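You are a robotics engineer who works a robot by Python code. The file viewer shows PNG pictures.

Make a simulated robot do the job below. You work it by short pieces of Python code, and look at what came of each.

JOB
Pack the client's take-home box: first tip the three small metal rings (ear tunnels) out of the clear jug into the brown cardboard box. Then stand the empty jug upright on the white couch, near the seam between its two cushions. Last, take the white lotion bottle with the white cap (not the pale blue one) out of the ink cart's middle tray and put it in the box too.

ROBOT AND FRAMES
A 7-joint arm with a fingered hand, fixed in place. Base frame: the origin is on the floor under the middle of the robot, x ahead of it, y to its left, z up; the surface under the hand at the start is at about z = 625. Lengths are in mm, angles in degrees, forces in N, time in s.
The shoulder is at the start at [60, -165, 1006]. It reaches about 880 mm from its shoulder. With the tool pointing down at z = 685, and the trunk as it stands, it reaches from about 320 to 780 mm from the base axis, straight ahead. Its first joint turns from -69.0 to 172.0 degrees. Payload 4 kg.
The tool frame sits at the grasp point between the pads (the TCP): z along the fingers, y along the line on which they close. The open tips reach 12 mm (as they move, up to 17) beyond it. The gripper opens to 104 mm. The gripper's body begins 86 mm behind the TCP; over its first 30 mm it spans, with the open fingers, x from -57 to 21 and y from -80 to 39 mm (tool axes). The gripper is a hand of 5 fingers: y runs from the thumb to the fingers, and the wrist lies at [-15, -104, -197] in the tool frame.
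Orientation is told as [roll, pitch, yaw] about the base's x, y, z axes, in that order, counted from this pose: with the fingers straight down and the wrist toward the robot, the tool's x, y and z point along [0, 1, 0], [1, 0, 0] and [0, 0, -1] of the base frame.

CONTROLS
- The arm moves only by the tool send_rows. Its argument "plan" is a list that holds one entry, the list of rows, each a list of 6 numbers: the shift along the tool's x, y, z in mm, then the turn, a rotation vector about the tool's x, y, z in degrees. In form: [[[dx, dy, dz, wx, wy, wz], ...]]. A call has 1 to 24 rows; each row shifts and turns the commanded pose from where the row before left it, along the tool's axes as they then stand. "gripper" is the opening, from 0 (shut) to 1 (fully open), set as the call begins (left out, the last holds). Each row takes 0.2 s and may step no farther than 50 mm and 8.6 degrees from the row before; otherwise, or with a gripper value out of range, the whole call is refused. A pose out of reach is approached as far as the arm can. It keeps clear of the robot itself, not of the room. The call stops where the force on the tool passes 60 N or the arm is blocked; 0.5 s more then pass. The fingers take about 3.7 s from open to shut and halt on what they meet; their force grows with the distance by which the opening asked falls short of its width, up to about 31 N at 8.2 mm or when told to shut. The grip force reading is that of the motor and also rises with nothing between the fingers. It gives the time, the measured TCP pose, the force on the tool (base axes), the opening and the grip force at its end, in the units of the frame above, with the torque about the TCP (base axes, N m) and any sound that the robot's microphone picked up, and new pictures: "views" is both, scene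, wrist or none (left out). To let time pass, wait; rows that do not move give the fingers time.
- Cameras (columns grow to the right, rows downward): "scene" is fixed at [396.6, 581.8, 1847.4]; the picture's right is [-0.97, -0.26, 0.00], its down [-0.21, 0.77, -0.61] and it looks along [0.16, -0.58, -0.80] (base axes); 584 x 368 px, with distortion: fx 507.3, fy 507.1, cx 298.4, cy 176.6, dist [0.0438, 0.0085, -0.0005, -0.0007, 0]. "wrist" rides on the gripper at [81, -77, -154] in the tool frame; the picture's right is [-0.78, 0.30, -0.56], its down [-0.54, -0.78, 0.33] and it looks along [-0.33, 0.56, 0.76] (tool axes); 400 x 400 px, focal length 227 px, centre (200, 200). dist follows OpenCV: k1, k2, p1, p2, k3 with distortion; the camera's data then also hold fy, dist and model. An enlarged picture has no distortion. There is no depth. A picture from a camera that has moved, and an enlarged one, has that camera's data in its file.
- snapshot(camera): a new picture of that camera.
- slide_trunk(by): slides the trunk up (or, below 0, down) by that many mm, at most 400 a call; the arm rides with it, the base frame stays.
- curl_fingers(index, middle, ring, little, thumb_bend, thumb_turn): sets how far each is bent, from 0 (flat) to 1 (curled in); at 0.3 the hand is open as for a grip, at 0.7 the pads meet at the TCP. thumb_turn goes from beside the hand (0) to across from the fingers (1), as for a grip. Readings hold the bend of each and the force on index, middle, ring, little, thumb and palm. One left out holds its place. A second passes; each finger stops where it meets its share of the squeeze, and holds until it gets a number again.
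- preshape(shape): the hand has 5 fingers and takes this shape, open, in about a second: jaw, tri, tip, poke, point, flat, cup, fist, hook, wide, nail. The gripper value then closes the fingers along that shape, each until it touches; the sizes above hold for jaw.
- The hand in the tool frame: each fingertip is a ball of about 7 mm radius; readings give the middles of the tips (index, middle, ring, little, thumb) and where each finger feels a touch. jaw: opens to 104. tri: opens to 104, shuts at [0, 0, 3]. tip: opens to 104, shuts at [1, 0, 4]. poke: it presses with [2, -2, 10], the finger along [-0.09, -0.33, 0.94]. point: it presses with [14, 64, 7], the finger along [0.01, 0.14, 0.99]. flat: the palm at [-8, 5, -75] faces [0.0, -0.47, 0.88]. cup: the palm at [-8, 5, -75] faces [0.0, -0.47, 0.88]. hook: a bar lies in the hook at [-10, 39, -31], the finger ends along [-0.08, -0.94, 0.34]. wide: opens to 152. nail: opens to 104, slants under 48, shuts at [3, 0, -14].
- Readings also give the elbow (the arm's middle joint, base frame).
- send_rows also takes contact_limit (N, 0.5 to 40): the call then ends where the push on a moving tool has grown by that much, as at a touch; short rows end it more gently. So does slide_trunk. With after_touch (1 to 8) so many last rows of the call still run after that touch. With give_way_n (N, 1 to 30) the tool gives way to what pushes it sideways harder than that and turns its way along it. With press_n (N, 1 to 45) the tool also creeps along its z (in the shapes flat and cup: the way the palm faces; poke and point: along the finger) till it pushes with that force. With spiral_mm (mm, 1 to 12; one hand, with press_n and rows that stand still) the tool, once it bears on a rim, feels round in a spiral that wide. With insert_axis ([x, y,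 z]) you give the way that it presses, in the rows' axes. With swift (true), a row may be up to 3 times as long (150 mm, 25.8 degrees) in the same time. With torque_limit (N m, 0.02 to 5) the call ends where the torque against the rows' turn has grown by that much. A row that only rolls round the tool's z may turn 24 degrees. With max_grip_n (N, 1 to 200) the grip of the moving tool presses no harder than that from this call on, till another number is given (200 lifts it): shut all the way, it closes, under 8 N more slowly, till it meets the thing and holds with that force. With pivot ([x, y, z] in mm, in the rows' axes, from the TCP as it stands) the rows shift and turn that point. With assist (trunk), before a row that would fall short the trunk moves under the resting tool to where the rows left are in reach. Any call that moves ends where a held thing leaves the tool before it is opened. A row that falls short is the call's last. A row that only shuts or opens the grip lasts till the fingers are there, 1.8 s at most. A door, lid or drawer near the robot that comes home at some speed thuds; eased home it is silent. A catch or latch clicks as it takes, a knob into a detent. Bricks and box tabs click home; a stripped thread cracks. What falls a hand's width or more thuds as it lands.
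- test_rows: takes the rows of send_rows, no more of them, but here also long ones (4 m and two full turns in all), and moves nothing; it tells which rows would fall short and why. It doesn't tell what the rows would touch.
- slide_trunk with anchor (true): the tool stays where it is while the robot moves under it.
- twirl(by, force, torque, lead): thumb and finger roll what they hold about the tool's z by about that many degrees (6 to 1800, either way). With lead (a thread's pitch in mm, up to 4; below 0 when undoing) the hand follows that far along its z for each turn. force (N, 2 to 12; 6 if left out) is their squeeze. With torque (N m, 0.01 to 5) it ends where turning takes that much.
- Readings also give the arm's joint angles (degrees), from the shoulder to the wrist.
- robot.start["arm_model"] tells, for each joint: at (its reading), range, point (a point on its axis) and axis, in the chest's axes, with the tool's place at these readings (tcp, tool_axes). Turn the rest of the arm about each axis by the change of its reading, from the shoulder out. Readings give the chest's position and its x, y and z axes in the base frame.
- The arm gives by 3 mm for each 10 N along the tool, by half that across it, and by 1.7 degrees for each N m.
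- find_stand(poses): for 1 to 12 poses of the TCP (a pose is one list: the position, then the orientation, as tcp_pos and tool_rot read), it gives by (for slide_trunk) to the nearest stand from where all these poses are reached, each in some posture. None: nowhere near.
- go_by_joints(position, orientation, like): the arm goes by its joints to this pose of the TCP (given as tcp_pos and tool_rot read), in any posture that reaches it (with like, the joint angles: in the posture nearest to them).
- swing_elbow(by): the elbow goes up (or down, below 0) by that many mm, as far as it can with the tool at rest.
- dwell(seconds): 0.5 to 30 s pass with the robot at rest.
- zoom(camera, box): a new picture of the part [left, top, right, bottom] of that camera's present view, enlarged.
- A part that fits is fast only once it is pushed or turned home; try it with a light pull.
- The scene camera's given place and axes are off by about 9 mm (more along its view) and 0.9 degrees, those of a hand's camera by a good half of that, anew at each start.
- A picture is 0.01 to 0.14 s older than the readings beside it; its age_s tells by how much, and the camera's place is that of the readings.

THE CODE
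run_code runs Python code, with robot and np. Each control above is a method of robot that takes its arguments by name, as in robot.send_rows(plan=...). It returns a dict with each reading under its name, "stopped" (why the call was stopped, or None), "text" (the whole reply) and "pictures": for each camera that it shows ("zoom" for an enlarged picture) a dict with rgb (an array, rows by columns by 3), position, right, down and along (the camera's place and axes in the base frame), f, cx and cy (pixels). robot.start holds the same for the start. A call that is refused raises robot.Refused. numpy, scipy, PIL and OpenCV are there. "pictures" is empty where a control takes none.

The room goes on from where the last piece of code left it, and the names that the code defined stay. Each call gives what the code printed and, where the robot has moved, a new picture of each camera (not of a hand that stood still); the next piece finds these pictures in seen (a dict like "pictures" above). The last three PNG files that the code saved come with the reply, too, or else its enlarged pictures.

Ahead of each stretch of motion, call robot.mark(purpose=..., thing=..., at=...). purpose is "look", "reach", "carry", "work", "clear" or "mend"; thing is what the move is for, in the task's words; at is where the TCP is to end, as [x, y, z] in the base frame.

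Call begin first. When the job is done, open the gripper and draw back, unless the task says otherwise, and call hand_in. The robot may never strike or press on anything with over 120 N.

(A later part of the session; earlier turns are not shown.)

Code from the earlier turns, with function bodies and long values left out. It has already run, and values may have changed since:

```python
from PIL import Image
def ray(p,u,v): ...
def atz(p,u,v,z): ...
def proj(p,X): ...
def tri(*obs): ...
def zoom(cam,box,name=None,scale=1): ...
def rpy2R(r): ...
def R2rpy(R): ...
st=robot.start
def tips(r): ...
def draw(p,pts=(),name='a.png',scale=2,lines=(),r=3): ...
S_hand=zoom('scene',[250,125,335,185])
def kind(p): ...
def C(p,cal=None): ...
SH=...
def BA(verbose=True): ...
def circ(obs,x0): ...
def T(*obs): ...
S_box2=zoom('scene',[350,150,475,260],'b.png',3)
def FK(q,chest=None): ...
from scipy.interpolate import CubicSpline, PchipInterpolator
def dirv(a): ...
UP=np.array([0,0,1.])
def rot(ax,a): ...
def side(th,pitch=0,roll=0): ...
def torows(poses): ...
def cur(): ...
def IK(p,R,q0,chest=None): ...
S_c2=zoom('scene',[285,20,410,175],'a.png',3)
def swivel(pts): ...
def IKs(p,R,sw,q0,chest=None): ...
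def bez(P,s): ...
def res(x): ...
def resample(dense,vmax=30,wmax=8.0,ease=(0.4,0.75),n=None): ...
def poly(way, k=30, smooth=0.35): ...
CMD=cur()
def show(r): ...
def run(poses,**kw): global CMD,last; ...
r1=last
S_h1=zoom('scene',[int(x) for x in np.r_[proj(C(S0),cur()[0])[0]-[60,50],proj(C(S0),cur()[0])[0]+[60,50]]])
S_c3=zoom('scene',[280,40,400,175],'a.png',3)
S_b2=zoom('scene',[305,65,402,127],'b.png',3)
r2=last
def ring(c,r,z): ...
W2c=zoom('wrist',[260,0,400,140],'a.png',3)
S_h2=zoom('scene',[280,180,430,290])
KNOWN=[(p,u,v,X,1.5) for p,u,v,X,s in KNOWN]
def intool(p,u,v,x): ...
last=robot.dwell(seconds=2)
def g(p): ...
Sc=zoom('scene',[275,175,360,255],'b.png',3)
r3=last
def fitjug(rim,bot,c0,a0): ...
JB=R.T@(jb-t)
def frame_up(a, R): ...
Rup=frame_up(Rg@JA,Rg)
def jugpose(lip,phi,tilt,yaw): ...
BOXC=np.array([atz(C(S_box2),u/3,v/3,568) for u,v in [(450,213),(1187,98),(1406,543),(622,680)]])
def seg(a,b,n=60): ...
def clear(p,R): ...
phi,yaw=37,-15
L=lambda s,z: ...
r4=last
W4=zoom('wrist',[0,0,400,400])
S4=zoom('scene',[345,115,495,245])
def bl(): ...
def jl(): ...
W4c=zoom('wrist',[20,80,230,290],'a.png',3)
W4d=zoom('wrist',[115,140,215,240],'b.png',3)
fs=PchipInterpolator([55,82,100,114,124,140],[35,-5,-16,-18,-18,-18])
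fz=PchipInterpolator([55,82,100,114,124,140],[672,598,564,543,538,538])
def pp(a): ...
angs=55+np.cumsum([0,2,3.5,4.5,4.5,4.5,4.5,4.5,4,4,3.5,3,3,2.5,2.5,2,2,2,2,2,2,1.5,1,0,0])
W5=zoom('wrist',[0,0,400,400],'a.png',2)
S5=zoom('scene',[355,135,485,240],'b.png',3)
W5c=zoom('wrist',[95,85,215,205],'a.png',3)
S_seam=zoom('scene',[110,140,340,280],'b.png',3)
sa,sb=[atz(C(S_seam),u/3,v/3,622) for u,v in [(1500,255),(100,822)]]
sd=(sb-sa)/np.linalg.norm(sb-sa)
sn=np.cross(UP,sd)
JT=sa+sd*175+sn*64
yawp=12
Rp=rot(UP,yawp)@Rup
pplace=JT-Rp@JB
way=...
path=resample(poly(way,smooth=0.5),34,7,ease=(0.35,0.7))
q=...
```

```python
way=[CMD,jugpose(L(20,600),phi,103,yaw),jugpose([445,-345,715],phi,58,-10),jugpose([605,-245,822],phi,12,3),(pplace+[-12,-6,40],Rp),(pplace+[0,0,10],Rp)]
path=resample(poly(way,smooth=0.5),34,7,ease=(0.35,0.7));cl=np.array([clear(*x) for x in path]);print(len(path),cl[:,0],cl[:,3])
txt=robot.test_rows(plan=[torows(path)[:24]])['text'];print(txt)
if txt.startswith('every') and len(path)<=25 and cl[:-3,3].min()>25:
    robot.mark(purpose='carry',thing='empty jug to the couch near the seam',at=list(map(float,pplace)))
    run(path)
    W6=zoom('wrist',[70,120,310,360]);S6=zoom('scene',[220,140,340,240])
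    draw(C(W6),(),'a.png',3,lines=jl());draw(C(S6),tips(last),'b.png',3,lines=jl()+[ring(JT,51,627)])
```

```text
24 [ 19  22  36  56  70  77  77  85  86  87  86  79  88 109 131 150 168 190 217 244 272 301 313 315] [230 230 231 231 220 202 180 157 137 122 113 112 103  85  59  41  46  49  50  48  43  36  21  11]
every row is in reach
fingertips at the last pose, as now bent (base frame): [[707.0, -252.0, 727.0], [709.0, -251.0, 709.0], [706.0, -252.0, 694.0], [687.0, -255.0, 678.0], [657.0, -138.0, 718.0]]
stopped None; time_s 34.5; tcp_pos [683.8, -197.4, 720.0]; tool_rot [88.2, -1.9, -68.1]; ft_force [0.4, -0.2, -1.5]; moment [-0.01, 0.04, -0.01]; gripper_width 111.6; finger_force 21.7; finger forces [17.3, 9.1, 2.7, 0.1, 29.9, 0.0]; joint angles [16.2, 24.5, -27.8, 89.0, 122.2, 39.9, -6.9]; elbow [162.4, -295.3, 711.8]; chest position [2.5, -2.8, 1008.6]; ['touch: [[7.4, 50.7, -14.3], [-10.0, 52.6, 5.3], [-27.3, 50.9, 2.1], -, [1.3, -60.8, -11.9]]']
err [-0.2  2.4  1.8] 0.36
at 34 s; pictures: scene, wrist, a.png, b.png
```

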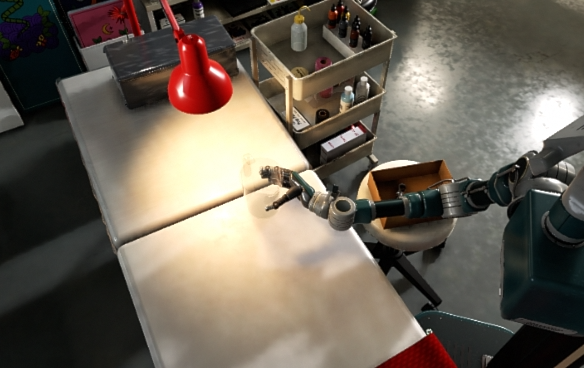

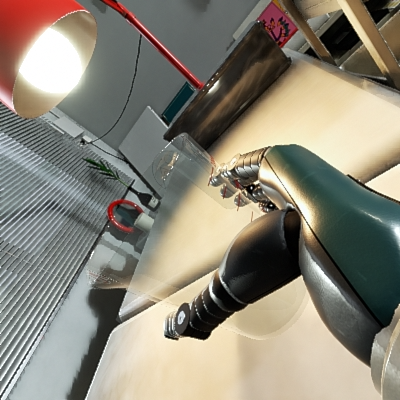

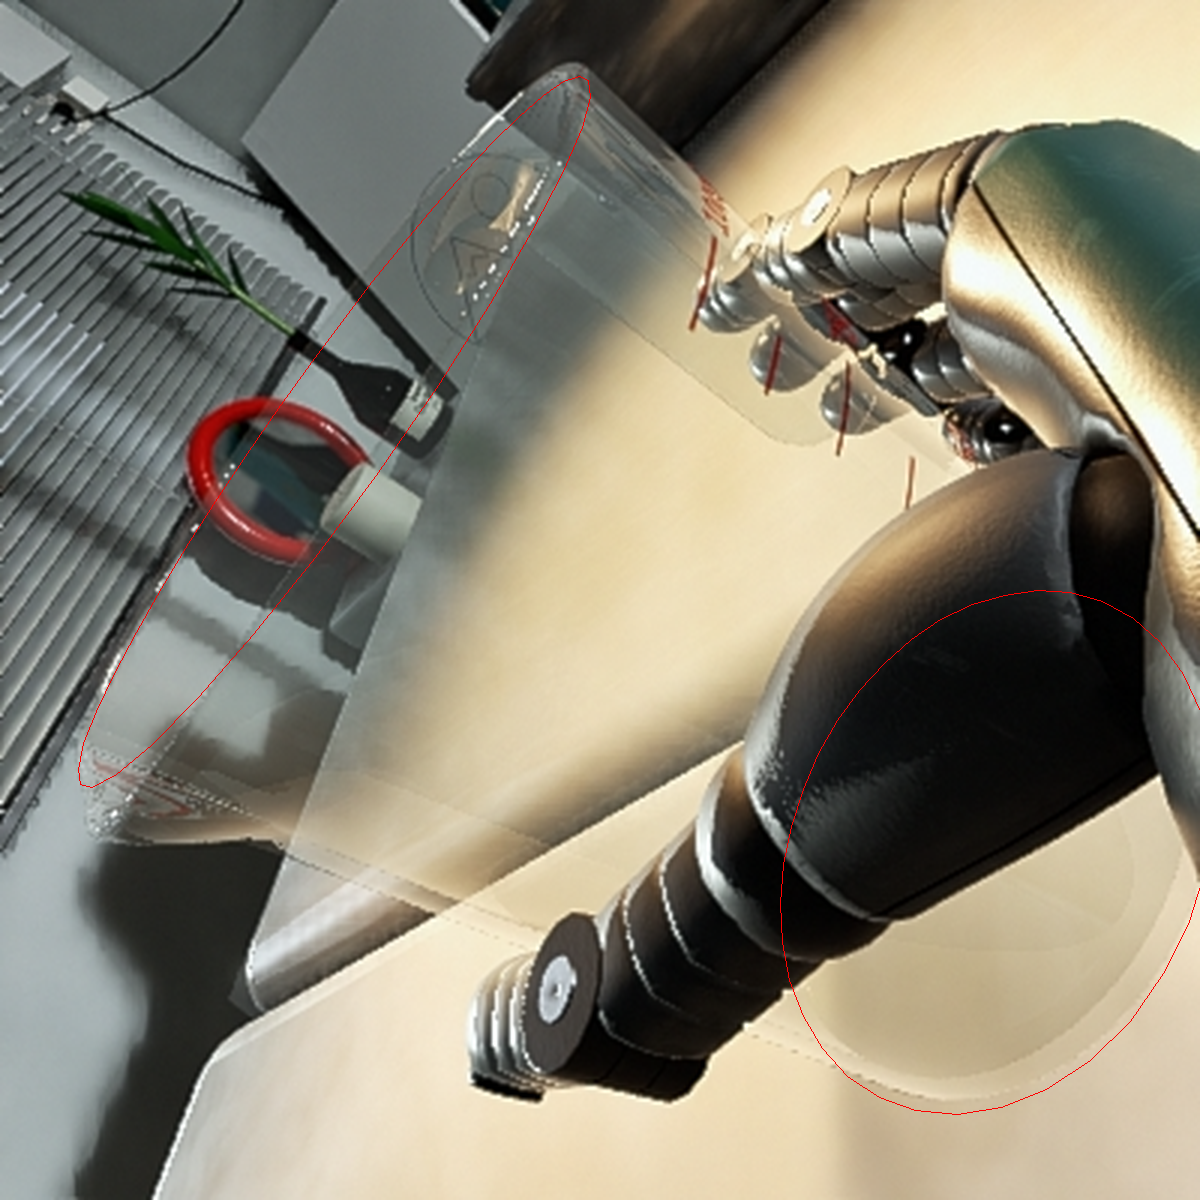

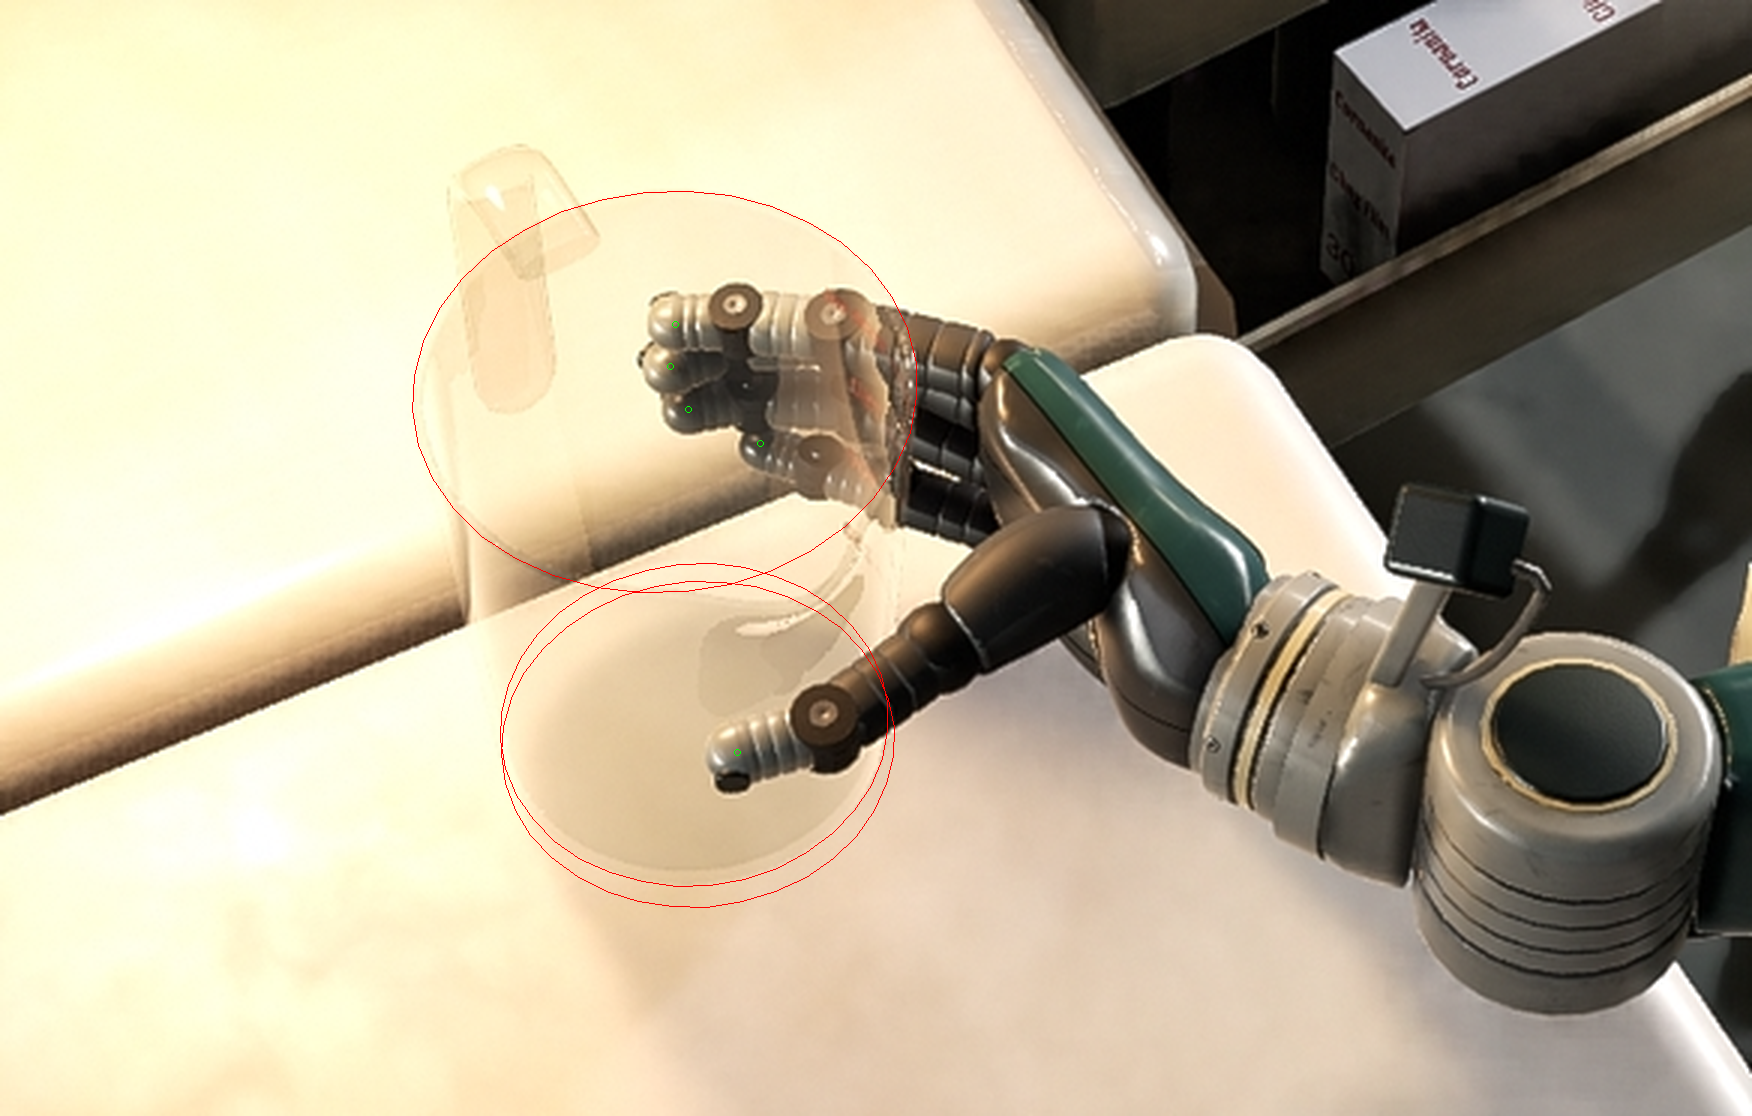

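```python
run([(CMD[0]-UP*2*k,Rp) for k in range(10)],contact_limit=3)
if last['stopped'] and last['tcp_pos'][2]<712:
    robot.mark(purpose='clear',thing='empty jug',at=list(map(float,CMD[0]-Rp[:,2]*90)))
    run([CMD]*4,gripper=1.0)
S7=zoom('scene',[220,140,340,240]);draw(C(S7),tips(last),'b.png',3,lines=[ring(JT,51,627),ring(JT,60,770)])
SH['bcap'][0].extend([(W4d,467/3,592/3),(W5c,535/3,566/3)])
SH['wcap'][0].extend([(W4d,771/3,574/3),(W5c,651/3,803/3)])
SH['film1'][0].append((W4c,576/3,1058/3));SH['film2'][0].append((W4c,578/3,1109/3))
SH['mcorner']=([(S_b2,1466/3,474/3),(W4d,1061/3,814/3),(W5c,606/3,1128/3)],1.5)
SH['boxc'][0].append((W4c,250/3,1104/3))
SH['pads'][0].append((W4c,428/3,713/3))
SH['tcorner']=([(S_c2,1232/3,115/3),(W4c,1104/3,234/3)],2)
T4=tips(r4);KNOWN+=[(S4,1053/3,557/3,T4[4],1.5)]
P=BA()
```

```text
stopped stopped in row 8: the force on the tool changed by as much as was asked; the commanded pose now lies on the row's line, as far along as the tool got; time_s 36.5; tcp_pos [683.6, -198.4, 708.3]; tool_rot [88.0, -1.8, -68.1]; ft_force [0.1, 0.1, 0.2]; moment [0.07, 0.06, -0.01]; gripper_width 111.6; finger_force 22.7; finger forces [17.2, 8.7, 2.3, 0.0, 28.7, 0.0]; joint angles [15.9, 24.0, -27.7, 87.1, 119.8, 38.9, -4.5]; elbow [160.6, -295.6, 712.9]; chest position [2.4, -2.8, 1008.5]; ['touch: [[7.7, 51.4, -14.7], [-10.3, 53.3, 4.8], [-27.0, 50.8, 1.8], -, [2.4, -61.2, -11.5]]']
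stopped None; time_s 38.3; tcp_pos [683.4, -198.4, 708.4]; tool_rot [88.1, -1.9, -68.1]; ft_force [-0.6, 0.0, 0.2]; moment [0.01, 0.01, 0.01]; gripper_width 152.0; finger_force 0.1; finger forces [0.0, 0.0, 0.1, 0.1, 0.0, 0.0]; joint angles [15.8, 23.9, -27.7, 87.0, 119.5, 38.9, -4.3]; elbow [160.4, -293.1, 709.4]; chest position [2.3, -2.8, 1008.6]; []
err [-0.2  0.   0.1] 0.14
{'s': array([ 7.03, -1.62, -3.87,  0.11,  0.43, -0.13]), 'w': array([-1.43,  2.82,  2.8 , -0.59, -0.43, -0.06])} 18.020149592592475
[ 1.41 -0.32 -0.43  0.2   0.78 -0.24 -0.48  0.94  0.56 -1.68 -1.22 -0.18  0.75  0.56  0.52  1.26 -0.08  1.03  0.25  0.54  0.55  1.7  -0.72  1.4
 -0.74  0.14 -0.22 -0.44  0.08 -1.41  0.33  0.1   0.42  0.31 -0.01 -0.44 -0.1  -1.19  0.3  -0.7   0.56 -2.43  0.44  0.04  0.17  0.01  0.02 -0.14
  0.04  0.01  0.01 -0.04 -0.3   0.01 -0.02  0.26  0.29 -0.02 -0.4  -0.22 -0.2  -0.    0.25 -0.22  0.11  0.01 -0.47 -0.16 -0.2   0.41 -0.03 -0.07
 -0.07  0.02  0.18  0.05  0.    0.01  0.23 -0.24 -0.33 -0.25 -0.42 -0.12  0.24  0.33  0.01 -0.19 -0.21  0.48  0.08 -0.08 -0.25 -0.04 -0.16 -0.07
  0.11  0.   -0.18 -0.65  0.07  0.18  0.56 -0.06 -0.7   0.31 -0.18  0.13  0.07 -0.18  0.03  0.    0.01 -0.03 -0.03  0.22  0.14  0.15 -0.77  0.74
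  0.09 -0.72  0.2  -0.09 -0.25  0.13  0.17 -0.01  0.14  0.04  0.06 -0.03 -0.06  0.02]
r1 [ 529.55 -134.7   645.81]
r2 [545.27 -99.06 644.57]
r3 [ 506.26 -103.04  644.38]
bcap [ 560.63 -813.31  567.27]
hin [ 561.03 -152.23  772.5 ]
far [1034.44   34.25  616.77]
wcap [ 514.24 -878.77  567.5 ]
film1 [ 634.99 -745.61  305.44]
film2 [ 602.94 -717.    304.37]
pads [ 749.52 -751.99  484.44]
screw [ 732.7  -590.88  722.93]
black [ 638.73 -749.28  478.84]
pink [ 660.95 -903.32  483.47]
boxc [ 416.61 -449.17  569.6 ]
mcorner [ 425.23 -881.35  523.72]
tcorner [ 425.48 -884.    773.39]
at 38 s; pictures: scene, wrist, b.png
```

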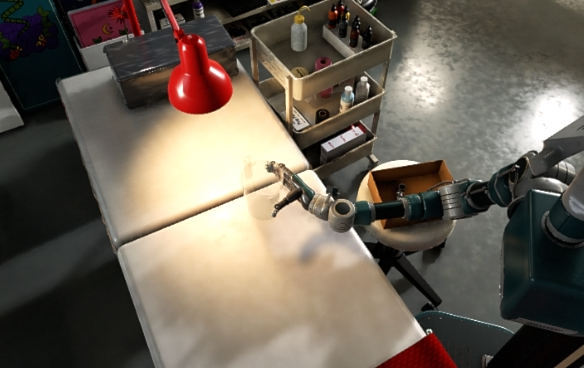

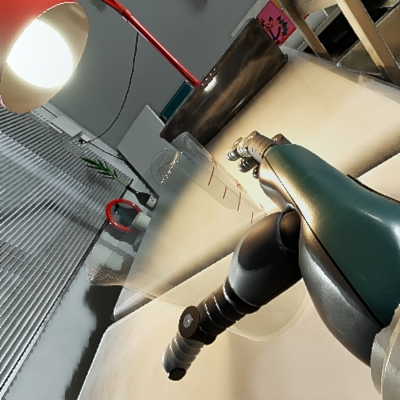

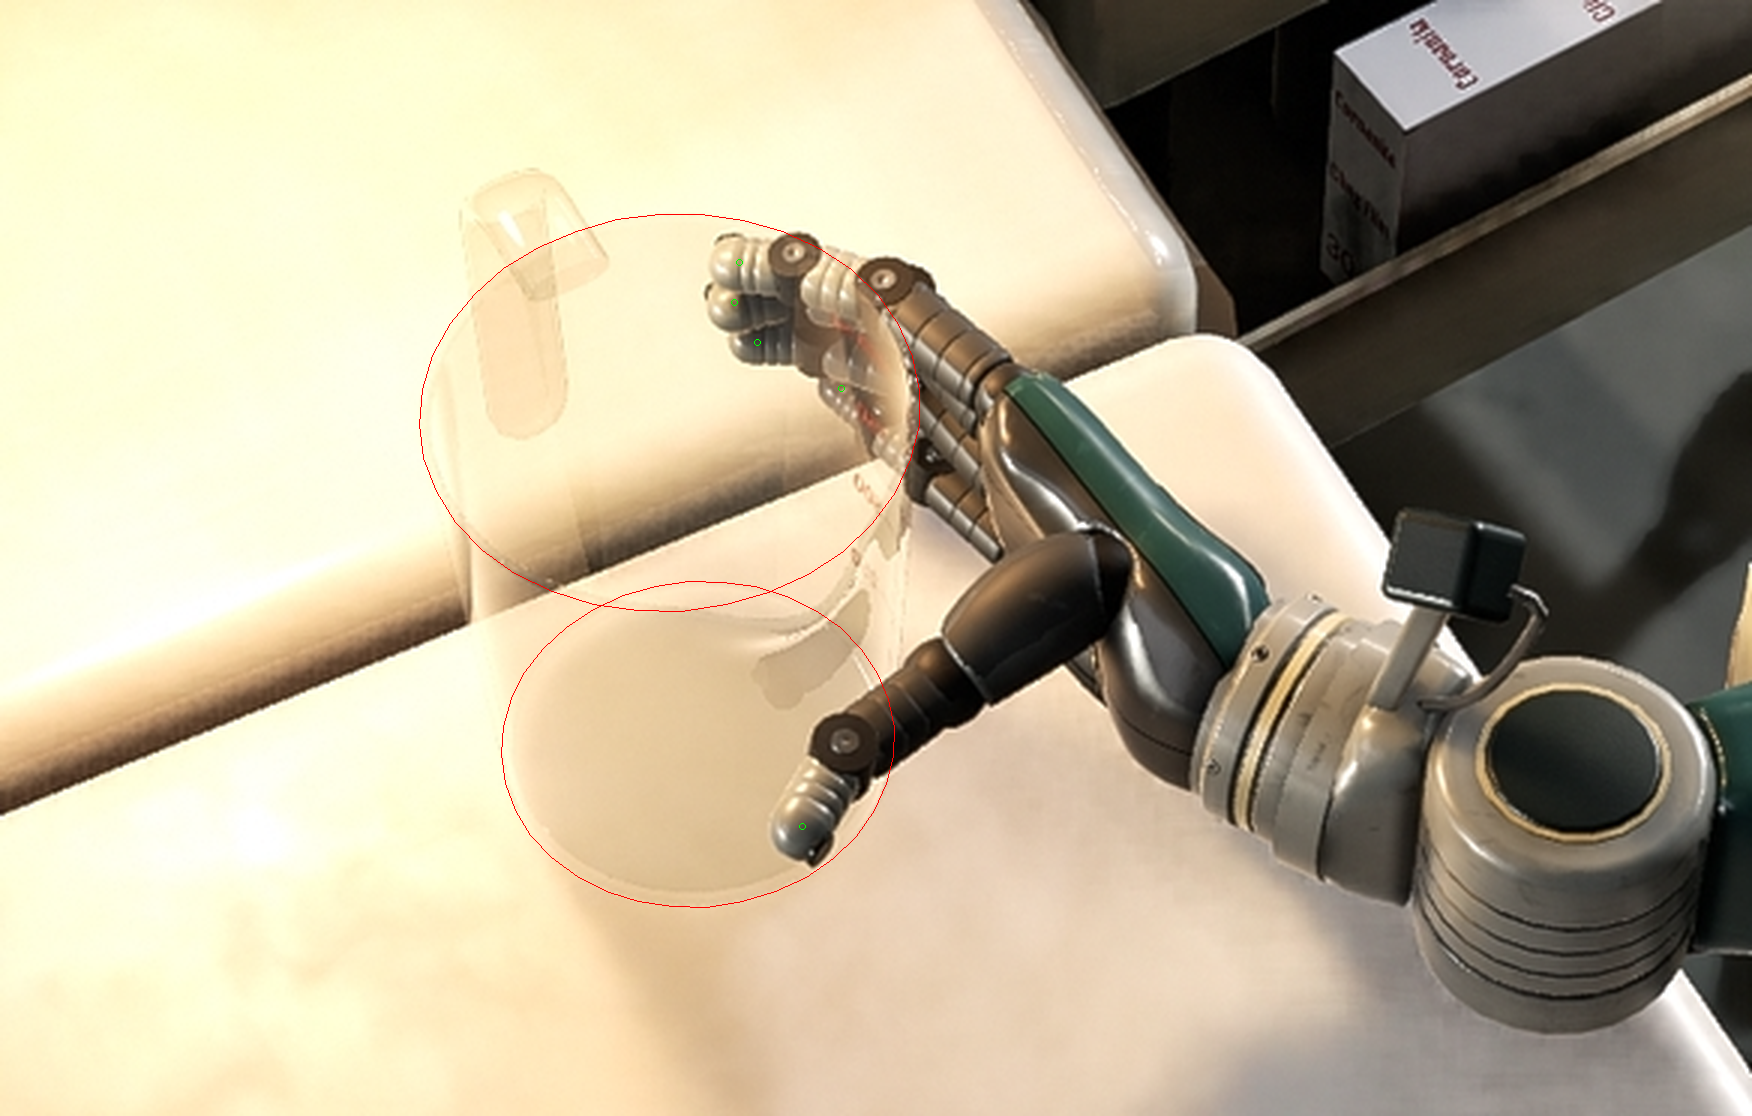

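```python
O=P['mcorner'].copy();zr=O[2]
e=[atz(C(S_c3),u/3,v/3,zr) for u,v in [(590,752),(900,597)]]+[atz(C(W4c),u/3,v/3,zr) for u,v in [(260,774),(640,753)]]+[atz(C(S_b2),1082/3,118/3,zr)]
print([np.degrees(np.arctan2(*(x-O)[[1,0]])).round(1) for x in e])
CA=42.3;U=dirv(CA);V=dirv(CA-90);O[2]=0
def uv(X): X=np.array(X)-O;return np.array([X@U,X@V,X[...,2]]).T
def XY(u,v,z): return O+U*u+V*v+UP*z
for n in ['wcap','bcap','black','pink','screw','pads','tcorner']: print(n,uv(P[n]))
def atv(p,u,v,vv):
    o,d=ray(C(p),u/3,v/3);return uv(o+d*(vv-(o-O)@V)/(d@V)).round(1)
def atu(p,u,v,uu):
    o,d=ray(C(p),u/3,v/3);return uv(o+d*(uu-(o-O)@U)/(d@U)).round(1)
for vv in (5,12,20):
    print('top tray underside',vv,atv(W4d,300,183,vv),atv(W4d,850,202,vv),atv(S_b2,1068,119,vv),atv(S_b2,500,381,vv),atv(W2c,250,260,vv),'mid underside',atv(W4d,800,1161,vv),atv(S_b2,990,996,vv))
wv=uv(P['wcap'])[1]
print('white',[atv(W4d,u,v,wv) for u,v in [(719,574),(823,574),(717,656),(820,657),(672,700),(854,700),(668,800),(852,800)]])
print('white S',[atv(S_b2,u,v,wv) for u,v in [(1002,248),(1130,248),(992,330),(1118,330),(930,390),(1162,390),(890,730)]])
print('bin floor',[uv(atz(C(S_b2),u/3,v/3,428)).round() for u,v in [(190,783),(640,575),(20,650),(860,470)]])
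print('bin top',uv(T((W2c,68/3,520/3),(W4d,60/3,254/3))[0]),[atv(W4d,u,v,110) for u,v in [(90,252),(690,300),(790,300),(790,500)]],[atv(S_b2,u,v,110) for u,v in [(897,205),(868,440)]])
print('post',[atv(W4d,u,v,25) for u,v in [(1085,800),(1012,740),(1145,190),(1100,210)]],[atu(S_b2,u,v,0) for u,v in [(1338,360),(1392,400)]],atv(S_b2,1437,425,25))
print('rim inner',[uv(atz(C(S_b2),u/3,v/3,zr)).round() for u,v in [(1000,692),(1000,712),(1200,245),(1215,240)]])
print('rings',[atz(C(S5),u/3,v/3,518).round() for u,v in [(691,550),(663,645),(667,733)]])
print('box floor',T((S_box2,1141/3,231/3),(W5,250/2,613/2)),T((S_box2,1141/3,231/3),(W4,720/3,985/3)))
```

```text
[np.float64(48.6), np.float64(48.2), np.float64(48.7), np.float64(48.7), np.float64(-42.4)]
wcap [ 67.58  58.   567.5 ]
bcap [145.94  40.8  567.27]
black [246.8   46.01 478.84]
pink [159.56 174.9  483.47]
screw [422.9   -7.91 722.93]
pads [326.92 122.58 484.44]
tcorner [ -1.6    2.14 773.39]
top tray underside 5 [186.1   5.  672.3] [ 64.5   5.  674.2] [112.4   5.  660.9] [238.7   5.  645.1] [234.6   5.  670.5] mid underside [ 59.6   5.  423.5] [ 99.7   5.  409.1]
top tray underside 12 [186.1  12.  671. ] [ 63.1  12.  672.9] [107.1  12.  653.4] [234.1  12.  637.5] [232.1  12.  669. ] mid underside [ 58.2  12.  419.4] [ 94.3  12.  400. ]
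top tray underside 20 [186.1  20.  669.6] [ 61.5  20.  671.5] [101.   20.  644.8] [229.   20.  628.9] [229.3  20.  667.2] mid underside [ 56.5  20.  414.7] [ 88.1  20.  389.7]
white [array([ 81.4,  58. , 567. ]), array([ 54.2,  58. , 567.4]), array([ 80.7,  58. , 544.5]), array([ 53.4,  58. , 544.4]), array([ 91.9,  58. , 532.1]), array([ 43.4,  58. , 532.3]), array([ 91.6,  58. , 503.7]), array([ 41.8,  58. , 503.4])]
white S [array([ 84.2,  58. , 574.3]), array([ 51.3,  58. , 561. ]), array([ 83.9,  58. , 551.7]), array([ 51.2,  58. , 538.3]), array([ 97.7,  58. , 540.8]), array([ 37.1,  58. , 515.5]), array([ 96.5,  58. , 441.4])]
bin floor [array([233., 124., 428.]), array([113., 136., 428.]), array([247., 178., 428.]), array([ 51., 143., 428.])]
bin top [255.4  239.83 604.83] [array([237.5, 110. , 633. ]), array([ 85.3, 110. , 626.9]), array([ 58.3, 110. , 628. ]), array([ 54.7, 110. , 571.9])] [array([ 74.2, 110. , 541. ]), array([ 74.1, 110. , 473.8])]
post [array([-13.4,  25. , 516.9]), array([  8. ,  25. , 533.9]), array([-11.7,  25. , 677.1]), array([ -0.9,  25. , 671.7])] [array([ -0. ,  47.1, 517.6]), array([  0. ,  27.3, 522.4])] [-11.5  25.  512.4]
rim inner [array([121., -11., 524.]), array([124., -16., 524.]), array([ 11.,  86., 524.]), array([  7.,  86., 524.])]
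rings [array([ 305., -455.,  518.]), array([ 308., -417.,  518.]), array([ 302., -386.,  518.])]
box floor (array([ 195.96, -557.25,  502.86]), [1.9, 1.9]) (array([ 193.96, -557.89,  503.53]), [0.7, 0.7])
at 38 s; pictures: none, as the robot has not moved
```

```python
CA=48.5;U=dirv(CA);V=dirv(CA-90)
for n in ['wcap','bcap','black','pink','screw','pads','tcorner']: print(n,uv(P[n]))
for vv in (8,14,20):
    print('top tray underside',vv,atv(W4d,300,183,vv),atv(W4d,850,202,vv),atv(S_b2,1068,119,vv),atv(S_b2,500,381,vv),atv(W2c,250,260,vv),'mid underside',atv(W4d,800,1161,vv),atv(S_b2,990,996,vv))
wv=uv(P['wcap'])[1]
print('white',[atv(W4d,u,v,wv) for u,v in [(719,574),(823,574),(717,656),(820,657),(672,700),(854,700),(668,800),(852,800)]])
print('bin floor',[uv(atz(C(S_b2),u/3,v/3,428)).round() for u,v in [(190,783),(640,575),(20,650),(860,470)]])
print('bin top',uv(T((W2c,68/3,520/3),(W4d,60/3,254/3))[0]),[atv(W4d,u,v,148) for u,v in [(90,350),(690,360),(790,360),(790,500)]],[atv(S_b2,u,v,150) for u,v in [(897,205),(868,440)]])
print('post',[atv(W4d,u,v,25) for u,v in [(1085,800),(1012,740),(1145,190),(1100,210)]],[atu(S_b2,u,v,0) for u,v in [(1338,360),(1392,400)]],atv(S_b2,1437,425,25))
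print('rim inner',[uv(atz(C(S_b2),u/3,v/3,zr)).round() for u,v in [(1000,692),(1000,712),(1200,245),(1215,240)]])
q=C(S_b2);print('dia',[(w/3)*((P['wcap']-[0,0,dz]-q['position'])@q['along'])/q['f'] for w,dz in ((128,0),(231,40))])
print('shoulder',uv([60,-165,1006]),'box',uv(BOXC))
def cyl(c,r,z): return ring(c,r,z)
draw(C(S_b2),(),'a.png',3,lines=[ring(P[n],r,z) for n in('wcap','bcap') for r,z in ((13.3,567.5),(13.3,544),(24,530),(24,428))])
```

```text
wcap [ 60.92  64.96 567.5 ]
bcap [140.68  56.33 567.27]
black [240.39  72.39 478.84]
pink [139.74 191.11 483.47]
screw [421.28  37.81 722.93]
pads [311.77 157.17 484.44]
tcorner [ -1.82   1.95 773.39]
top tray underside 8 [186.3   8.  675.5] [ 64.8   8.  674.9] [119.8   8.  671.6] [255.2   8.  671.9] [243.3   8.  675.5] mid underside [ 59.8   8.  425.6] [106.    8.  420.2]
top tray underside 14 [185.6  14.  674.4] [ 62.9  14.  673.8] [114.1  14.  664.5] [250.4  14.  664.8] [240.4  14.  674.2] mid underside [ 57.9  14.  421.9] [100.2  14.  411.6]
top tray underside 20 [185.   20.  673.3] [ 61.   20.  672.7] [108.4  20.  657.5] [245.5  20.  657.8] [237.6  20.  672.8] mid underside [ 56.   20.  418.3] [ 94.5  20.  403.1]
white [array([ 75.1,  65. , 567.5]), array([ 47.1,  65. , 566.9]), array([ 74.4,  65. , 545. ]), array([ 46.3,  65. , 543.8]), array([ 85.7,  65. , 533.2]), array([ 36. ,  65. , 531.3]), array([ 85.4,  65. , 504.8]), array([ 34.4,  65. , 502.2])]
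bin floor [array([218., 149., 428.]), array([ 97., 147., 428.]), array([226., 203., 428.]), array([ 36., 148., 428.])]
bin top [228.01 266.01 604.83] [array([224.4, 148. , 604.5]), array([ 64.6, 148. , 603.2]), array([ 35.5, 148. , 603.4]), array([ 32.8, 148. , 561.9])] [array([ 32.3, 150. , 502.6]), array([ 32.2, 150. , 433.4])]
post [array([-16.7,  25. , 516.2]), array([  5.6,  25. , 534.2]), array([-14.9,  25. , 676.8]), array([ -3.7,  25. , 671.6])] [array([ -0. ,  41.9, 523.9]), array([ -0. ,  24.3, 526.1])] [-15.7  25.  510.6]
rim inner [array([121.,   2., 524.]), array([125.,  -2., 524.]), array([  2.,  86., 524.]), array([ -2.,  86., 524.])]
dia [np.float64(26.548096910307997), np.float64(48.713247785034774)]
shoulder [ 294.51 -748.21 1006.  ] box [[ 316.01 -291.95  568.  ]
 [  88.08 -385.6   568.  ]
 [ 153.68 -549.76  568.  ]
 [ 382.96 -457.4   568.  ]]
at 38 s; pictures: a.png
```

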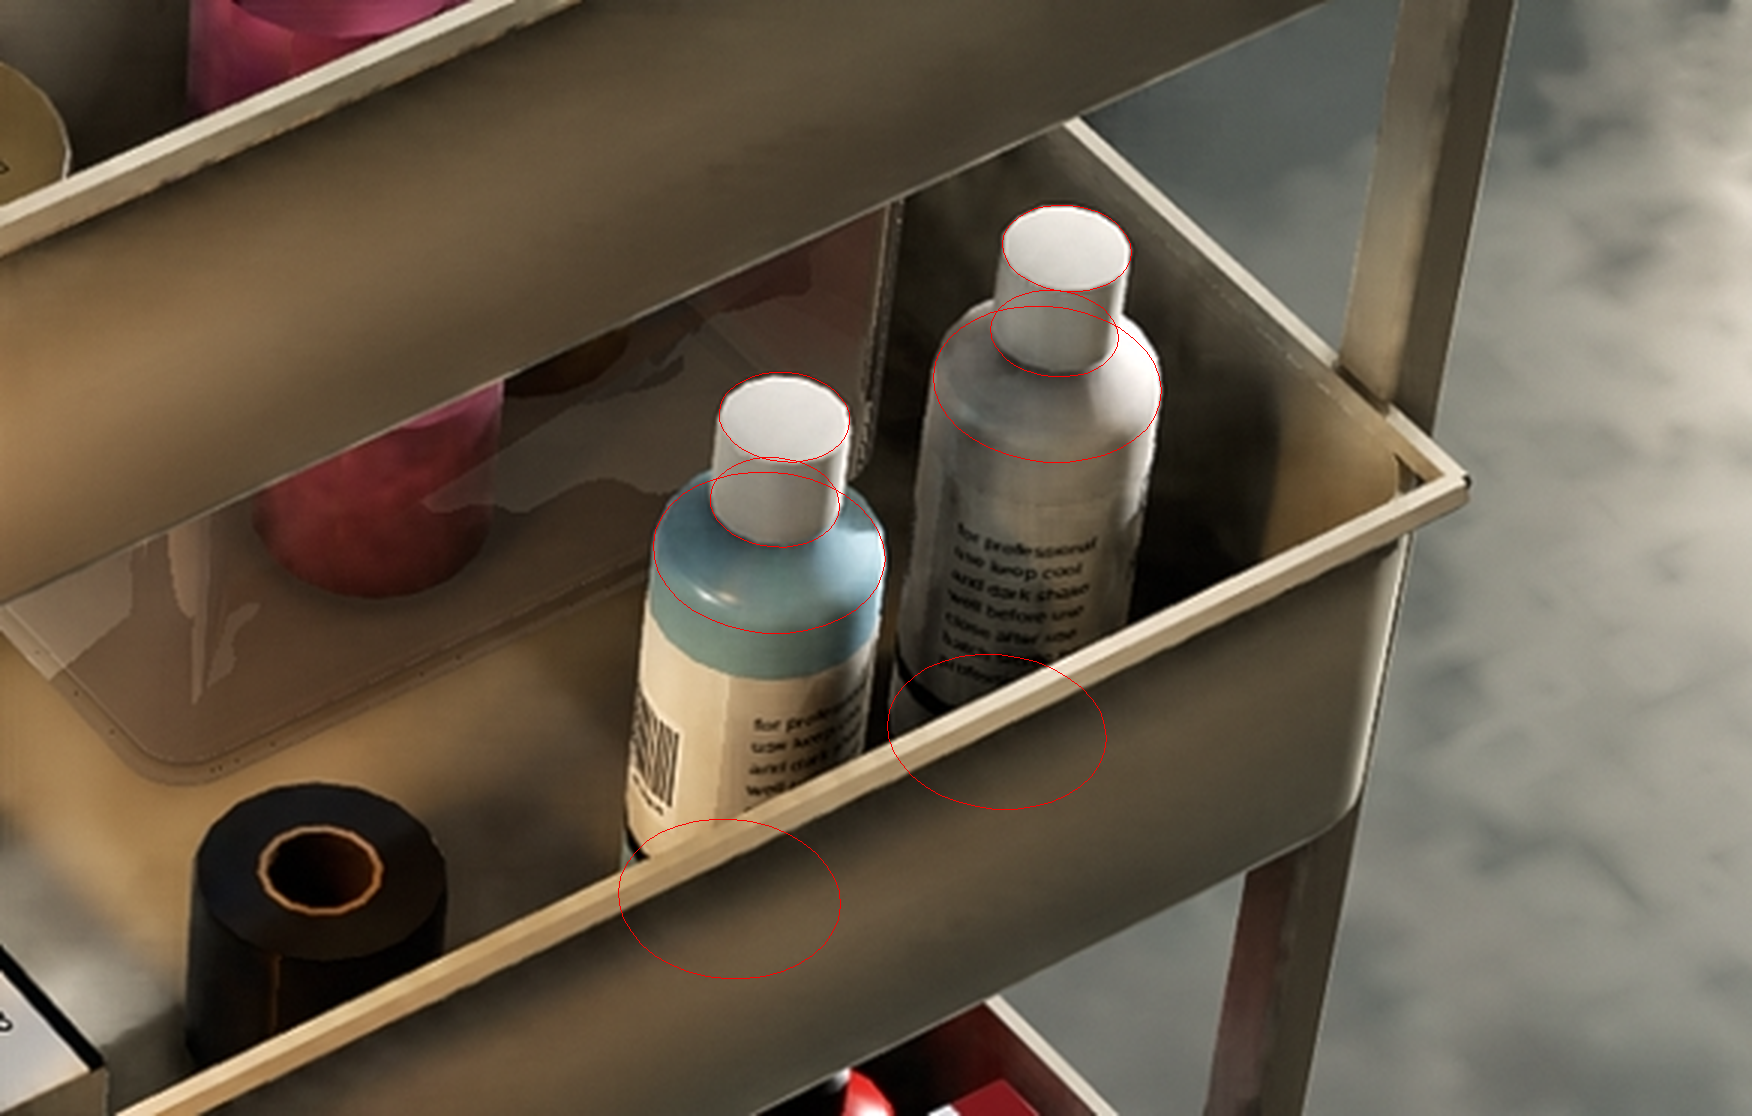

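```python
def pose(r): return np.array(r['tcp_pos']),rpy2R(r['tool_rot'])
r7=last
PS={'S_hand':(S_hand,pose(st)),'S_h2':(S_h2,pose(r2)),'S4':(S4,pose(r4)),'S5':(S5,(np.array([233.3,-445.7,628.7]),rpy2R([-40.4,-34.5,-27.3]))),'S7':(S7,pose(r7)),'Sc':(Sc,pose(r3)),'S_h1':(S_h1,pose(r1))}
def TF(n):
    p,(t,R)=PS[n];q=dict(C(p));q['position']=R.T@(q['position']-t)
    for k in('right','down','along'):q[k]=R.T@q[k]
    return q
def atx(n,u,v,x):
    o,d=ray(TF(n),u,v);return (o+d*(x-o[0])/d[0]).round(1)
print('idx',atx('S_hand',313/2,458/2,17),atx('S_hand',140,259,15),'mid',atx('S_hand',122,175,0),atx('S_hand',122,219,-2),'tIP',atx('S_hand',402,296,10))
CM=np.array([[-0.78,0.30,-0.56],[-0.54,-0.78,0.33],[-0.33,0.56,0.76]]).T
def cambox(c,h): return np.array([c+CM@(np.array([i,j,k])*h) for i in(-1,1) for j in(-1,1) for k in(-1,1)])
E=[(a,b) for a in range(8) for b in range(a) if bin(a^b).count('1')==1]
cb=cambox(np.array([81,-77,-154])-CM[:,2]*14,np.array([12,12,12]))
ims=[]
for n in ['S_hand','S_h2','S4','S5','S7']:
    q=TF(n);draw(q,(),'t.png',4,lines=[[cb[a],cb[b]] for a,b in E]);c=proj(q,cb).mean(0)*4;s=q['f']*4*50/1200
    ims.append(Image.open('t.png').crop([int(x) for x in (c[0]-s,c[1]-s,c[0]+s,c[1]+s)]).resize((450,450)))
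im=Image.new('RGB',(1350,900))
for i,x in enumerate(ims): im.paste(x,(450*(i%3),450*(i//3)))
import os;os.remove('t.png');im.save('a.png')
# outline of the hand's back in S5, on the plane of the hand
q=TF('S5');nrm=np.array([0,0.8,-0.6]);w0=np.array([-15,-104,-197.]);ha=np.array([0,0.6,0.8])
for n,u,v in [('little knuckle',1190,295),('edge',1255,390),('edge',1288,485),('cuff',1345,575),('cuff',1145,620),('idx kn',925,425),('edge',1040,600),('lMCP',1150,290),('rMCP',1075,295),('mMCP',995,330),('iMCP',935,385)]:
    o,d=ray(q,u/3,v/3);X=o+d*((w0-o)@nrm+(25 if 'MCP' in n or 'kn' in n else 12 if n=='edge' else 0))/(d@nrm);print(n,X.round(),((X-w0)@ha).round())
```

```text
idx [ 17.   45.1 -37.3] [ 15.   53.4 -13.3] mid [  0.   64.1 -44.6] [ -2.   66.1 -14.3] tIP [ 10.  -52.6 -19. ]
little knuckle [-59.  16. -79.] 166.0
edge [-57. -12. -94.] 138.0
edge [ -49.  -31. -119.] 106.0
cuff [ -48.  -55. -132.] 81.0
cuff [   1.  -42. -114.] 104.0
idx kn [ 19.  24. -67.] 181.0
edge [  20.  -23. -108.] 120.0
lMCP [-51.  21. -72.] 176.0
rMCP [-34.  29. -61.] 189.0
mMCP [-11.  33. -57.] 194.0
iMCP [ 10.  30. -60.] 190.0
at 38 s; pictures: a.png
```

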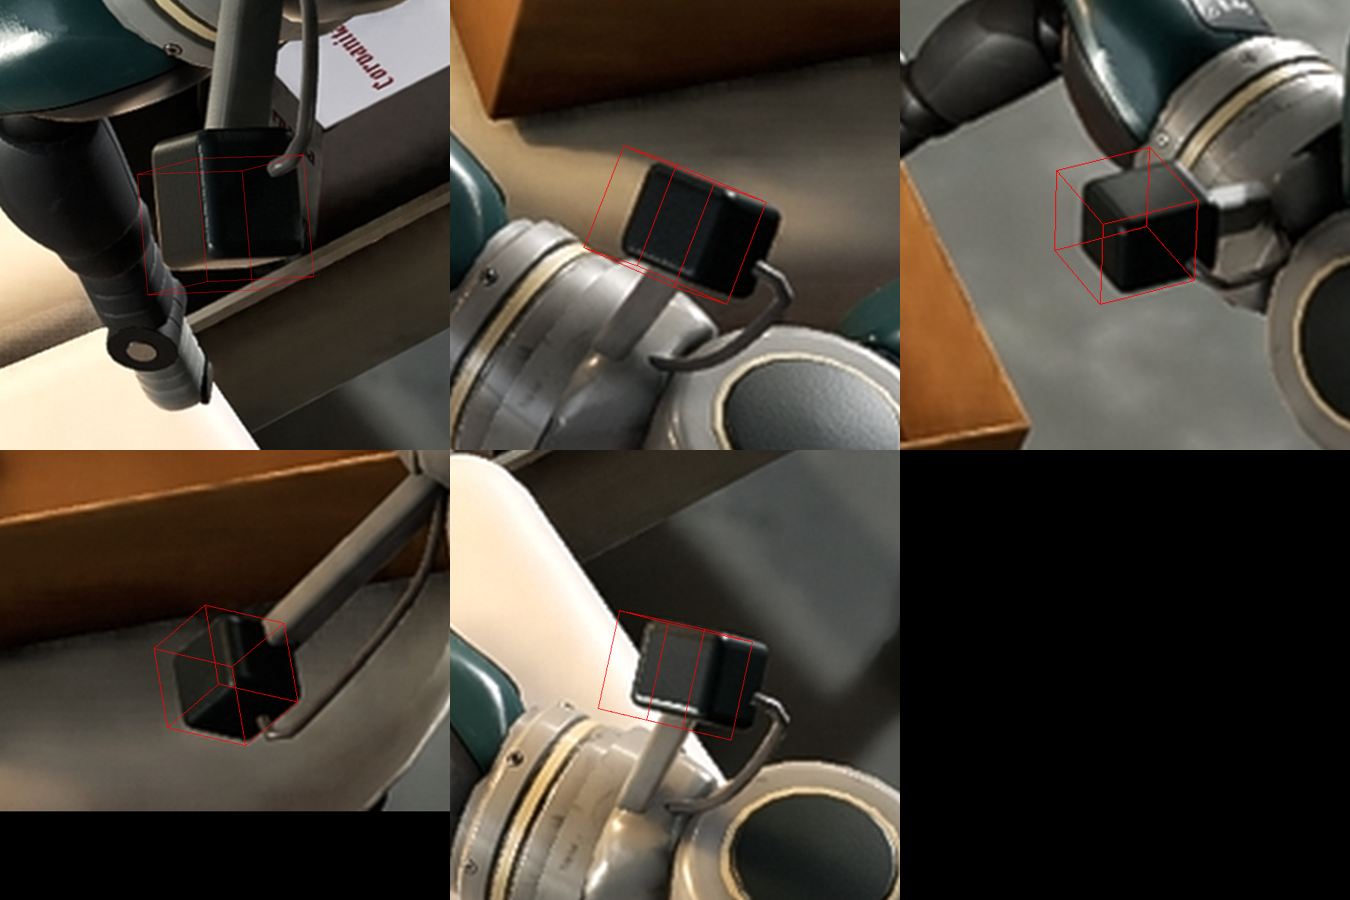

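```python
FING={'i':([[10,28,-73],[8,47,-37],[7,55,-13],[6,59,3]],[11,9.5,8.5,7.5]),'m':([[-11,32,-68],[-11,62,-43],[-11,65,-14],[-11,59,4]],[11,10,8.5,7.5]),
'r':([[-33,29,-70],[-31,59,-46],[-29,63,-18],[-28,60,0]],[11,9.5,8.5,7.5]),'l':([[-50,20,-79],[-47,46,-56],[-45,55,-35],[-43,57,-19]],[10,9,8,7]),
't':([[0,-20,-92],[0,-38,-55],[0,-54,-20],[0,-60,2]],[19,15,11,8.5])}
def handmodel(w):
    S=[];N=[]
    for n,(J,r) in FING.items():
        J=np.array(J,float);d=J-J[0];ty=(w/2+7)*(-1 if n=='t' else 1)+(1 if n=='l' else 0);Ln=np.hypot(*d[3,1:])
        a=np.arcsin((ty-J[0,1])/Ln)-np.arctan2(d[3,1],d[3,2]);c,s=np.cos(a),np.sin(a)
        K=J[0]+np.c_[d[:,0],d[:,1]*c+d[:,2]*s,-d[:,1]*s+d[:,2]*c]
        if n=='t': k=(104-w)/104;K[1,1]-=8*k;K[2,1]-=12*k;K[2,2]-=3*k;K[3,2]-=6*k
        for i in range(3):
            for t in np.linspace(0,1,5): S.append(np.r_[K[i]+(K[i+1]-K[i])*t,r[i]+(r[i+1]-r[i])*t]);N.append(n)
    for x,ex in ((10,10),(-11,-8),(-30,-24),(-46,-38)):
        for t in np.linspace(0,1,7): S.append([x+(ex-x)*t*t,(22 if x>-40 else 14)*(1-t)-36*t,(-76 if x>-40 else -82)*(1-t)-118*t,14+2*t]);N.append('palm')
    for s_,r in ((85,33),(60,34),(35,36),(0,52)): S.append(np.r_[w0+ha*s_,r]);N.append('wrist')
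    S.append([82,-86,-168,19]);N.append('cam');S.append([50,-83,-166,8]);N.append('cam')
    return np.array(S),np.array(N)
def sbox(X,lo,hi):
    lo=np.array(lo);hi=np.array(hi);q=np.abs(X-(lo+hi)/2)-(hi-lo)/2
    return np.linalg.norm(np.maximum(q,0),axis=1)+np.minimum(q.max(1),0)
def scyl(X,c,r,z0,z1):
    a=np.hypot(X[:,0]-c[0],X[:,1]-c[1])-r;b=np.abs(X[:,2]-(z0+z1)/2)-(z1-z0)/2
    return np.hypot(np.maximum(a,0),np.maximum(b,0))+np.minimum(np.maximum(a,b),0)
def sbot(X,c): return np.minimum.reduce([scyl(X,c,13.5,540,567.5),scyl(X,c,24.4,427,532),scyl(X,c,20,427,539)])
WU=uv(P['wcap']);BU=uv(P['bcap'])
def obst(Xb,white=False):
    X=uv(Xb)
    d={'rim':np.minimum(sbox(X,[-2,-2,425],[412,7,524]),sbox(X,[-2,-2,425],[7,330,524])),'top':np.minimum(sbox(X,[2,3,674],[410,330,774]),sbox(X,[-2,-2,766],[412,330,774])),'post':np.minimum(sbox(X,[-17,22,0],[2,44,770]),sbox(X,[405,22,0],[425,44,770])),'blue':sbot(X,BU),'bin':sbox(X,[30,146,427],[230,280,605])}
    if white:d['white']=sbot(X,WU)
    return d
def hclear(p,R,w,white=False):
    S,N=handmodel(w);d=obst(p+S[:,:3]@R.T,white)
    return {k:(round(float((v-S[:,3]).min())),str(N[(v-S[:,3]).argmin()])) for k,v in d.items()}
def grasp(yw,pt,rl=0,z=555.5):
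    R=side(CA-90+yw,pt,rl);return XY(WU[0],WU[1],z)-R@np.array([-1,0,7]),R
for yw in (5,0,-5,-10,-15,-20):
    for pt in (25,30,35,40):
        p,R=grasp(yw,pt);print(yw,pt,hclear(p,R,44),hclear(p,R,26)['rim'])
```

```text
5 25 {'rim': (1, 'l'), 'top': (50, 'cam'), 'post': (-4, 'm'), 'blue': (22, 't'), 'bin': (66, 'i')} (1, 'l')
5 30 {'rim': (5, 'l'), 'top': (36, 'cam'), 'post': (-4, 'm'), 'blue': (22, 't'), 'bin': (66, 'i')} (5, 'l')
5 35 {'rim': (9, 'l'), 'top': (22, 'cam'), 'post': (-4, 'm'), 'blue': (21, 't'), 'bin': (65, 'i')} (8, 'l')
5 40 {'rim': (12, 'l'), 'top': (7, 'cam'), 'post': (-4, 'm'), 'blue': (21, 't'), 'bin': (65, 'i')} (11, 'l')
0 25 {'rim': (0, 'l'), 'top': (43, 'cam'), 'post': (-1, 'm'), 'blue': (20, 't'), 'bin': (69, 'i')} (0, 'l')
0 30 {'rim': (4, 'l'), 'top': (29, 'cam'), 'post': (-1, 'm'), 'blue': (19, 't'), 'bin': (68, 'i')} (4, 'l')
0 35 {'rim': (7, 'l'), 'top': (15, 'cam'), 'post': (-1, 'm'), 'blue': (19, 't'), 'bin': (68, 'i')} (7, 'l')
0 40 {'rim': (11, 'l'), 'top': (0, 'cam'), 'post': (-1, 'm'), 'blue': (19, 't'), 'bin': (67, 'i')} (10, 'l')
-5 25 {'rim': (-1, 'l'), 'top': (35, 'cam'), 'post': (3, 'm'), 'blue': (17, 't'), 'bin': (70, 't')} (-1, 'l')
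-5 30 {'rim': (3, 'l'), 'top': (21, 'cam'), 'post': (3, 'm'), 'blue': (17, 't'), 'bin': (70, 't')} (3, 'l')
-5 35 {'rim': (6, 'l'), 'top': (7, 'cam'), 'post': (3, 'm'), 'blue': (17, 't'), 'bin': (70, 't')} (6, 'l')
-5 40 {'rim': (9, 'l'), 'top': (-8, 'cam'), 'post': (2, 'm'), 'blue': (17, 't'), 'bin': (70, 't')} (9, 'l')
-10 25 {'rim': (-1, 'l'), 'top': (26, 'cam'), 'post': (8, 'm'), 'blue': (16, 't'), 'bin': (68, 't')} (-1, 'l')
-10 30 {'rim': (2, 'l'), 'top': (12, 'cam'), 'post': (7, 'm'), 'blue': (16, 't'), 'bin': (68, 't')} (2, 'l')
-10 35 {'rim': (5, 'l'), 'top': (-2, 'cam'), 'post': (7, 'm'), 'blue': (16, 't'), 'bin': (68, 't')} (5, 'l')
-10 40 {'rim': (8, 'l'), 'top': (-16, 'cam'), 'post': (6, 'm'), 'blue': (16, 't'), 'bin': (67, 't')} (9, 'l')
-15 25 {'rim': (-2, 'l'), 'top': (16, 'cam'), 'post': (12, 'm'), 'blue': (14, 't'), 'bin': (65, 't')} (-2, 'l')
-15 30 {'rim': (1, 'l'), 'top': (3, 'cam'), 'post': (12, 'm'), 'blue': (14, 't'), 'bin': (65, 't')} (2, 'l')
-15 35 {'rim': (4, 'l'), 'top': (-11, 'cam'), 'post': (12, 'm'), 'blue': (15, 't'), 'bin': (65, 't')} (5, 'l')
-15 40 {'rim': (7, 'l'), 'top': (-25, 'cam'), 'post': (11, 'm'), 'blue': (16, 't'), 'bin': (65, 't')} (8, 'l')
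-20 25 {'rim': (-3, 'l'), 'top': (6, 'cam'), 'post': (16, 'm'), 'blue': (12, 't'), 'bin': (63, 't')} (-2, 'l')
-20 30 {'rim': (1, 'l'), 'top': (-7, 'cam'), 'post': (16, 'm'), 'blue': (13, 't'), 'bin': (63, 't')} (1, 'l')
-20 35 {'rim': (4, 'l'), 'top': (-20, 'cam'), 'post': (16, 'm'), 'blue': (14, 't'), 'bin': (63, 't')} (5, 'l')
-20 40 {'rim': (7, 'l'), 'top': (-35, 'cam'), 'post': (16, 'm'), 'blue': (15, 't'), 'bin': (63, 't')} (8, 'l')
at 38 s; pictures: none, as the robot has not moved
```

```python
for yw,pt in [(0,27),(-5,27),(-8,25),(-10,25),(-10,20),(-12,25),(-15,20)]:
    p,R=grasp(yw,pt,z=557.5);w=p+R@w0
    r=robot.find_stand(poses=[list(map(float,np.r_[p,R2rpy(R)]))]);print(yw,pt,w.round(),np.hypot(*(w[:2]-[59.6,-165.1])).round(1),r['text'][:150])
S_r=zoom('scene',[380,160,584,368],'a.png',3)
Image.fromarray(np.array(W4['rgb'])).save('unused.png');os.remove('unused.png')
for q4 in (2,7,15,20,25,30): 
    pts=FK([0,0,0,q4,0,0,0])[2];print(q4,np.linalg.norm(pts[5]-pts[1]).round(1))
```

```text
0 27 [ 442. -676.  638.] 638.5 by: None
-5 27 [ 460. -671.  638.] 645.1 by: None
-8 25 [ 469. -666.  631.] 647.3 by: None
-10 25 [ 477. -665.  631.] 650.9 by: None
-10 20 [ 473. -660.  614.] 645.2 by: None
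-12 25 [ 484. -664.  631.] 654.9 by: None
-15 20 [ 493. -658.  614.] 655.7 by: None
2 660.5
7 661.2
15 659.5
20 656.9
25 653.0
30 647.8
at 38 s; pictures: scene, wrist, a.png
```

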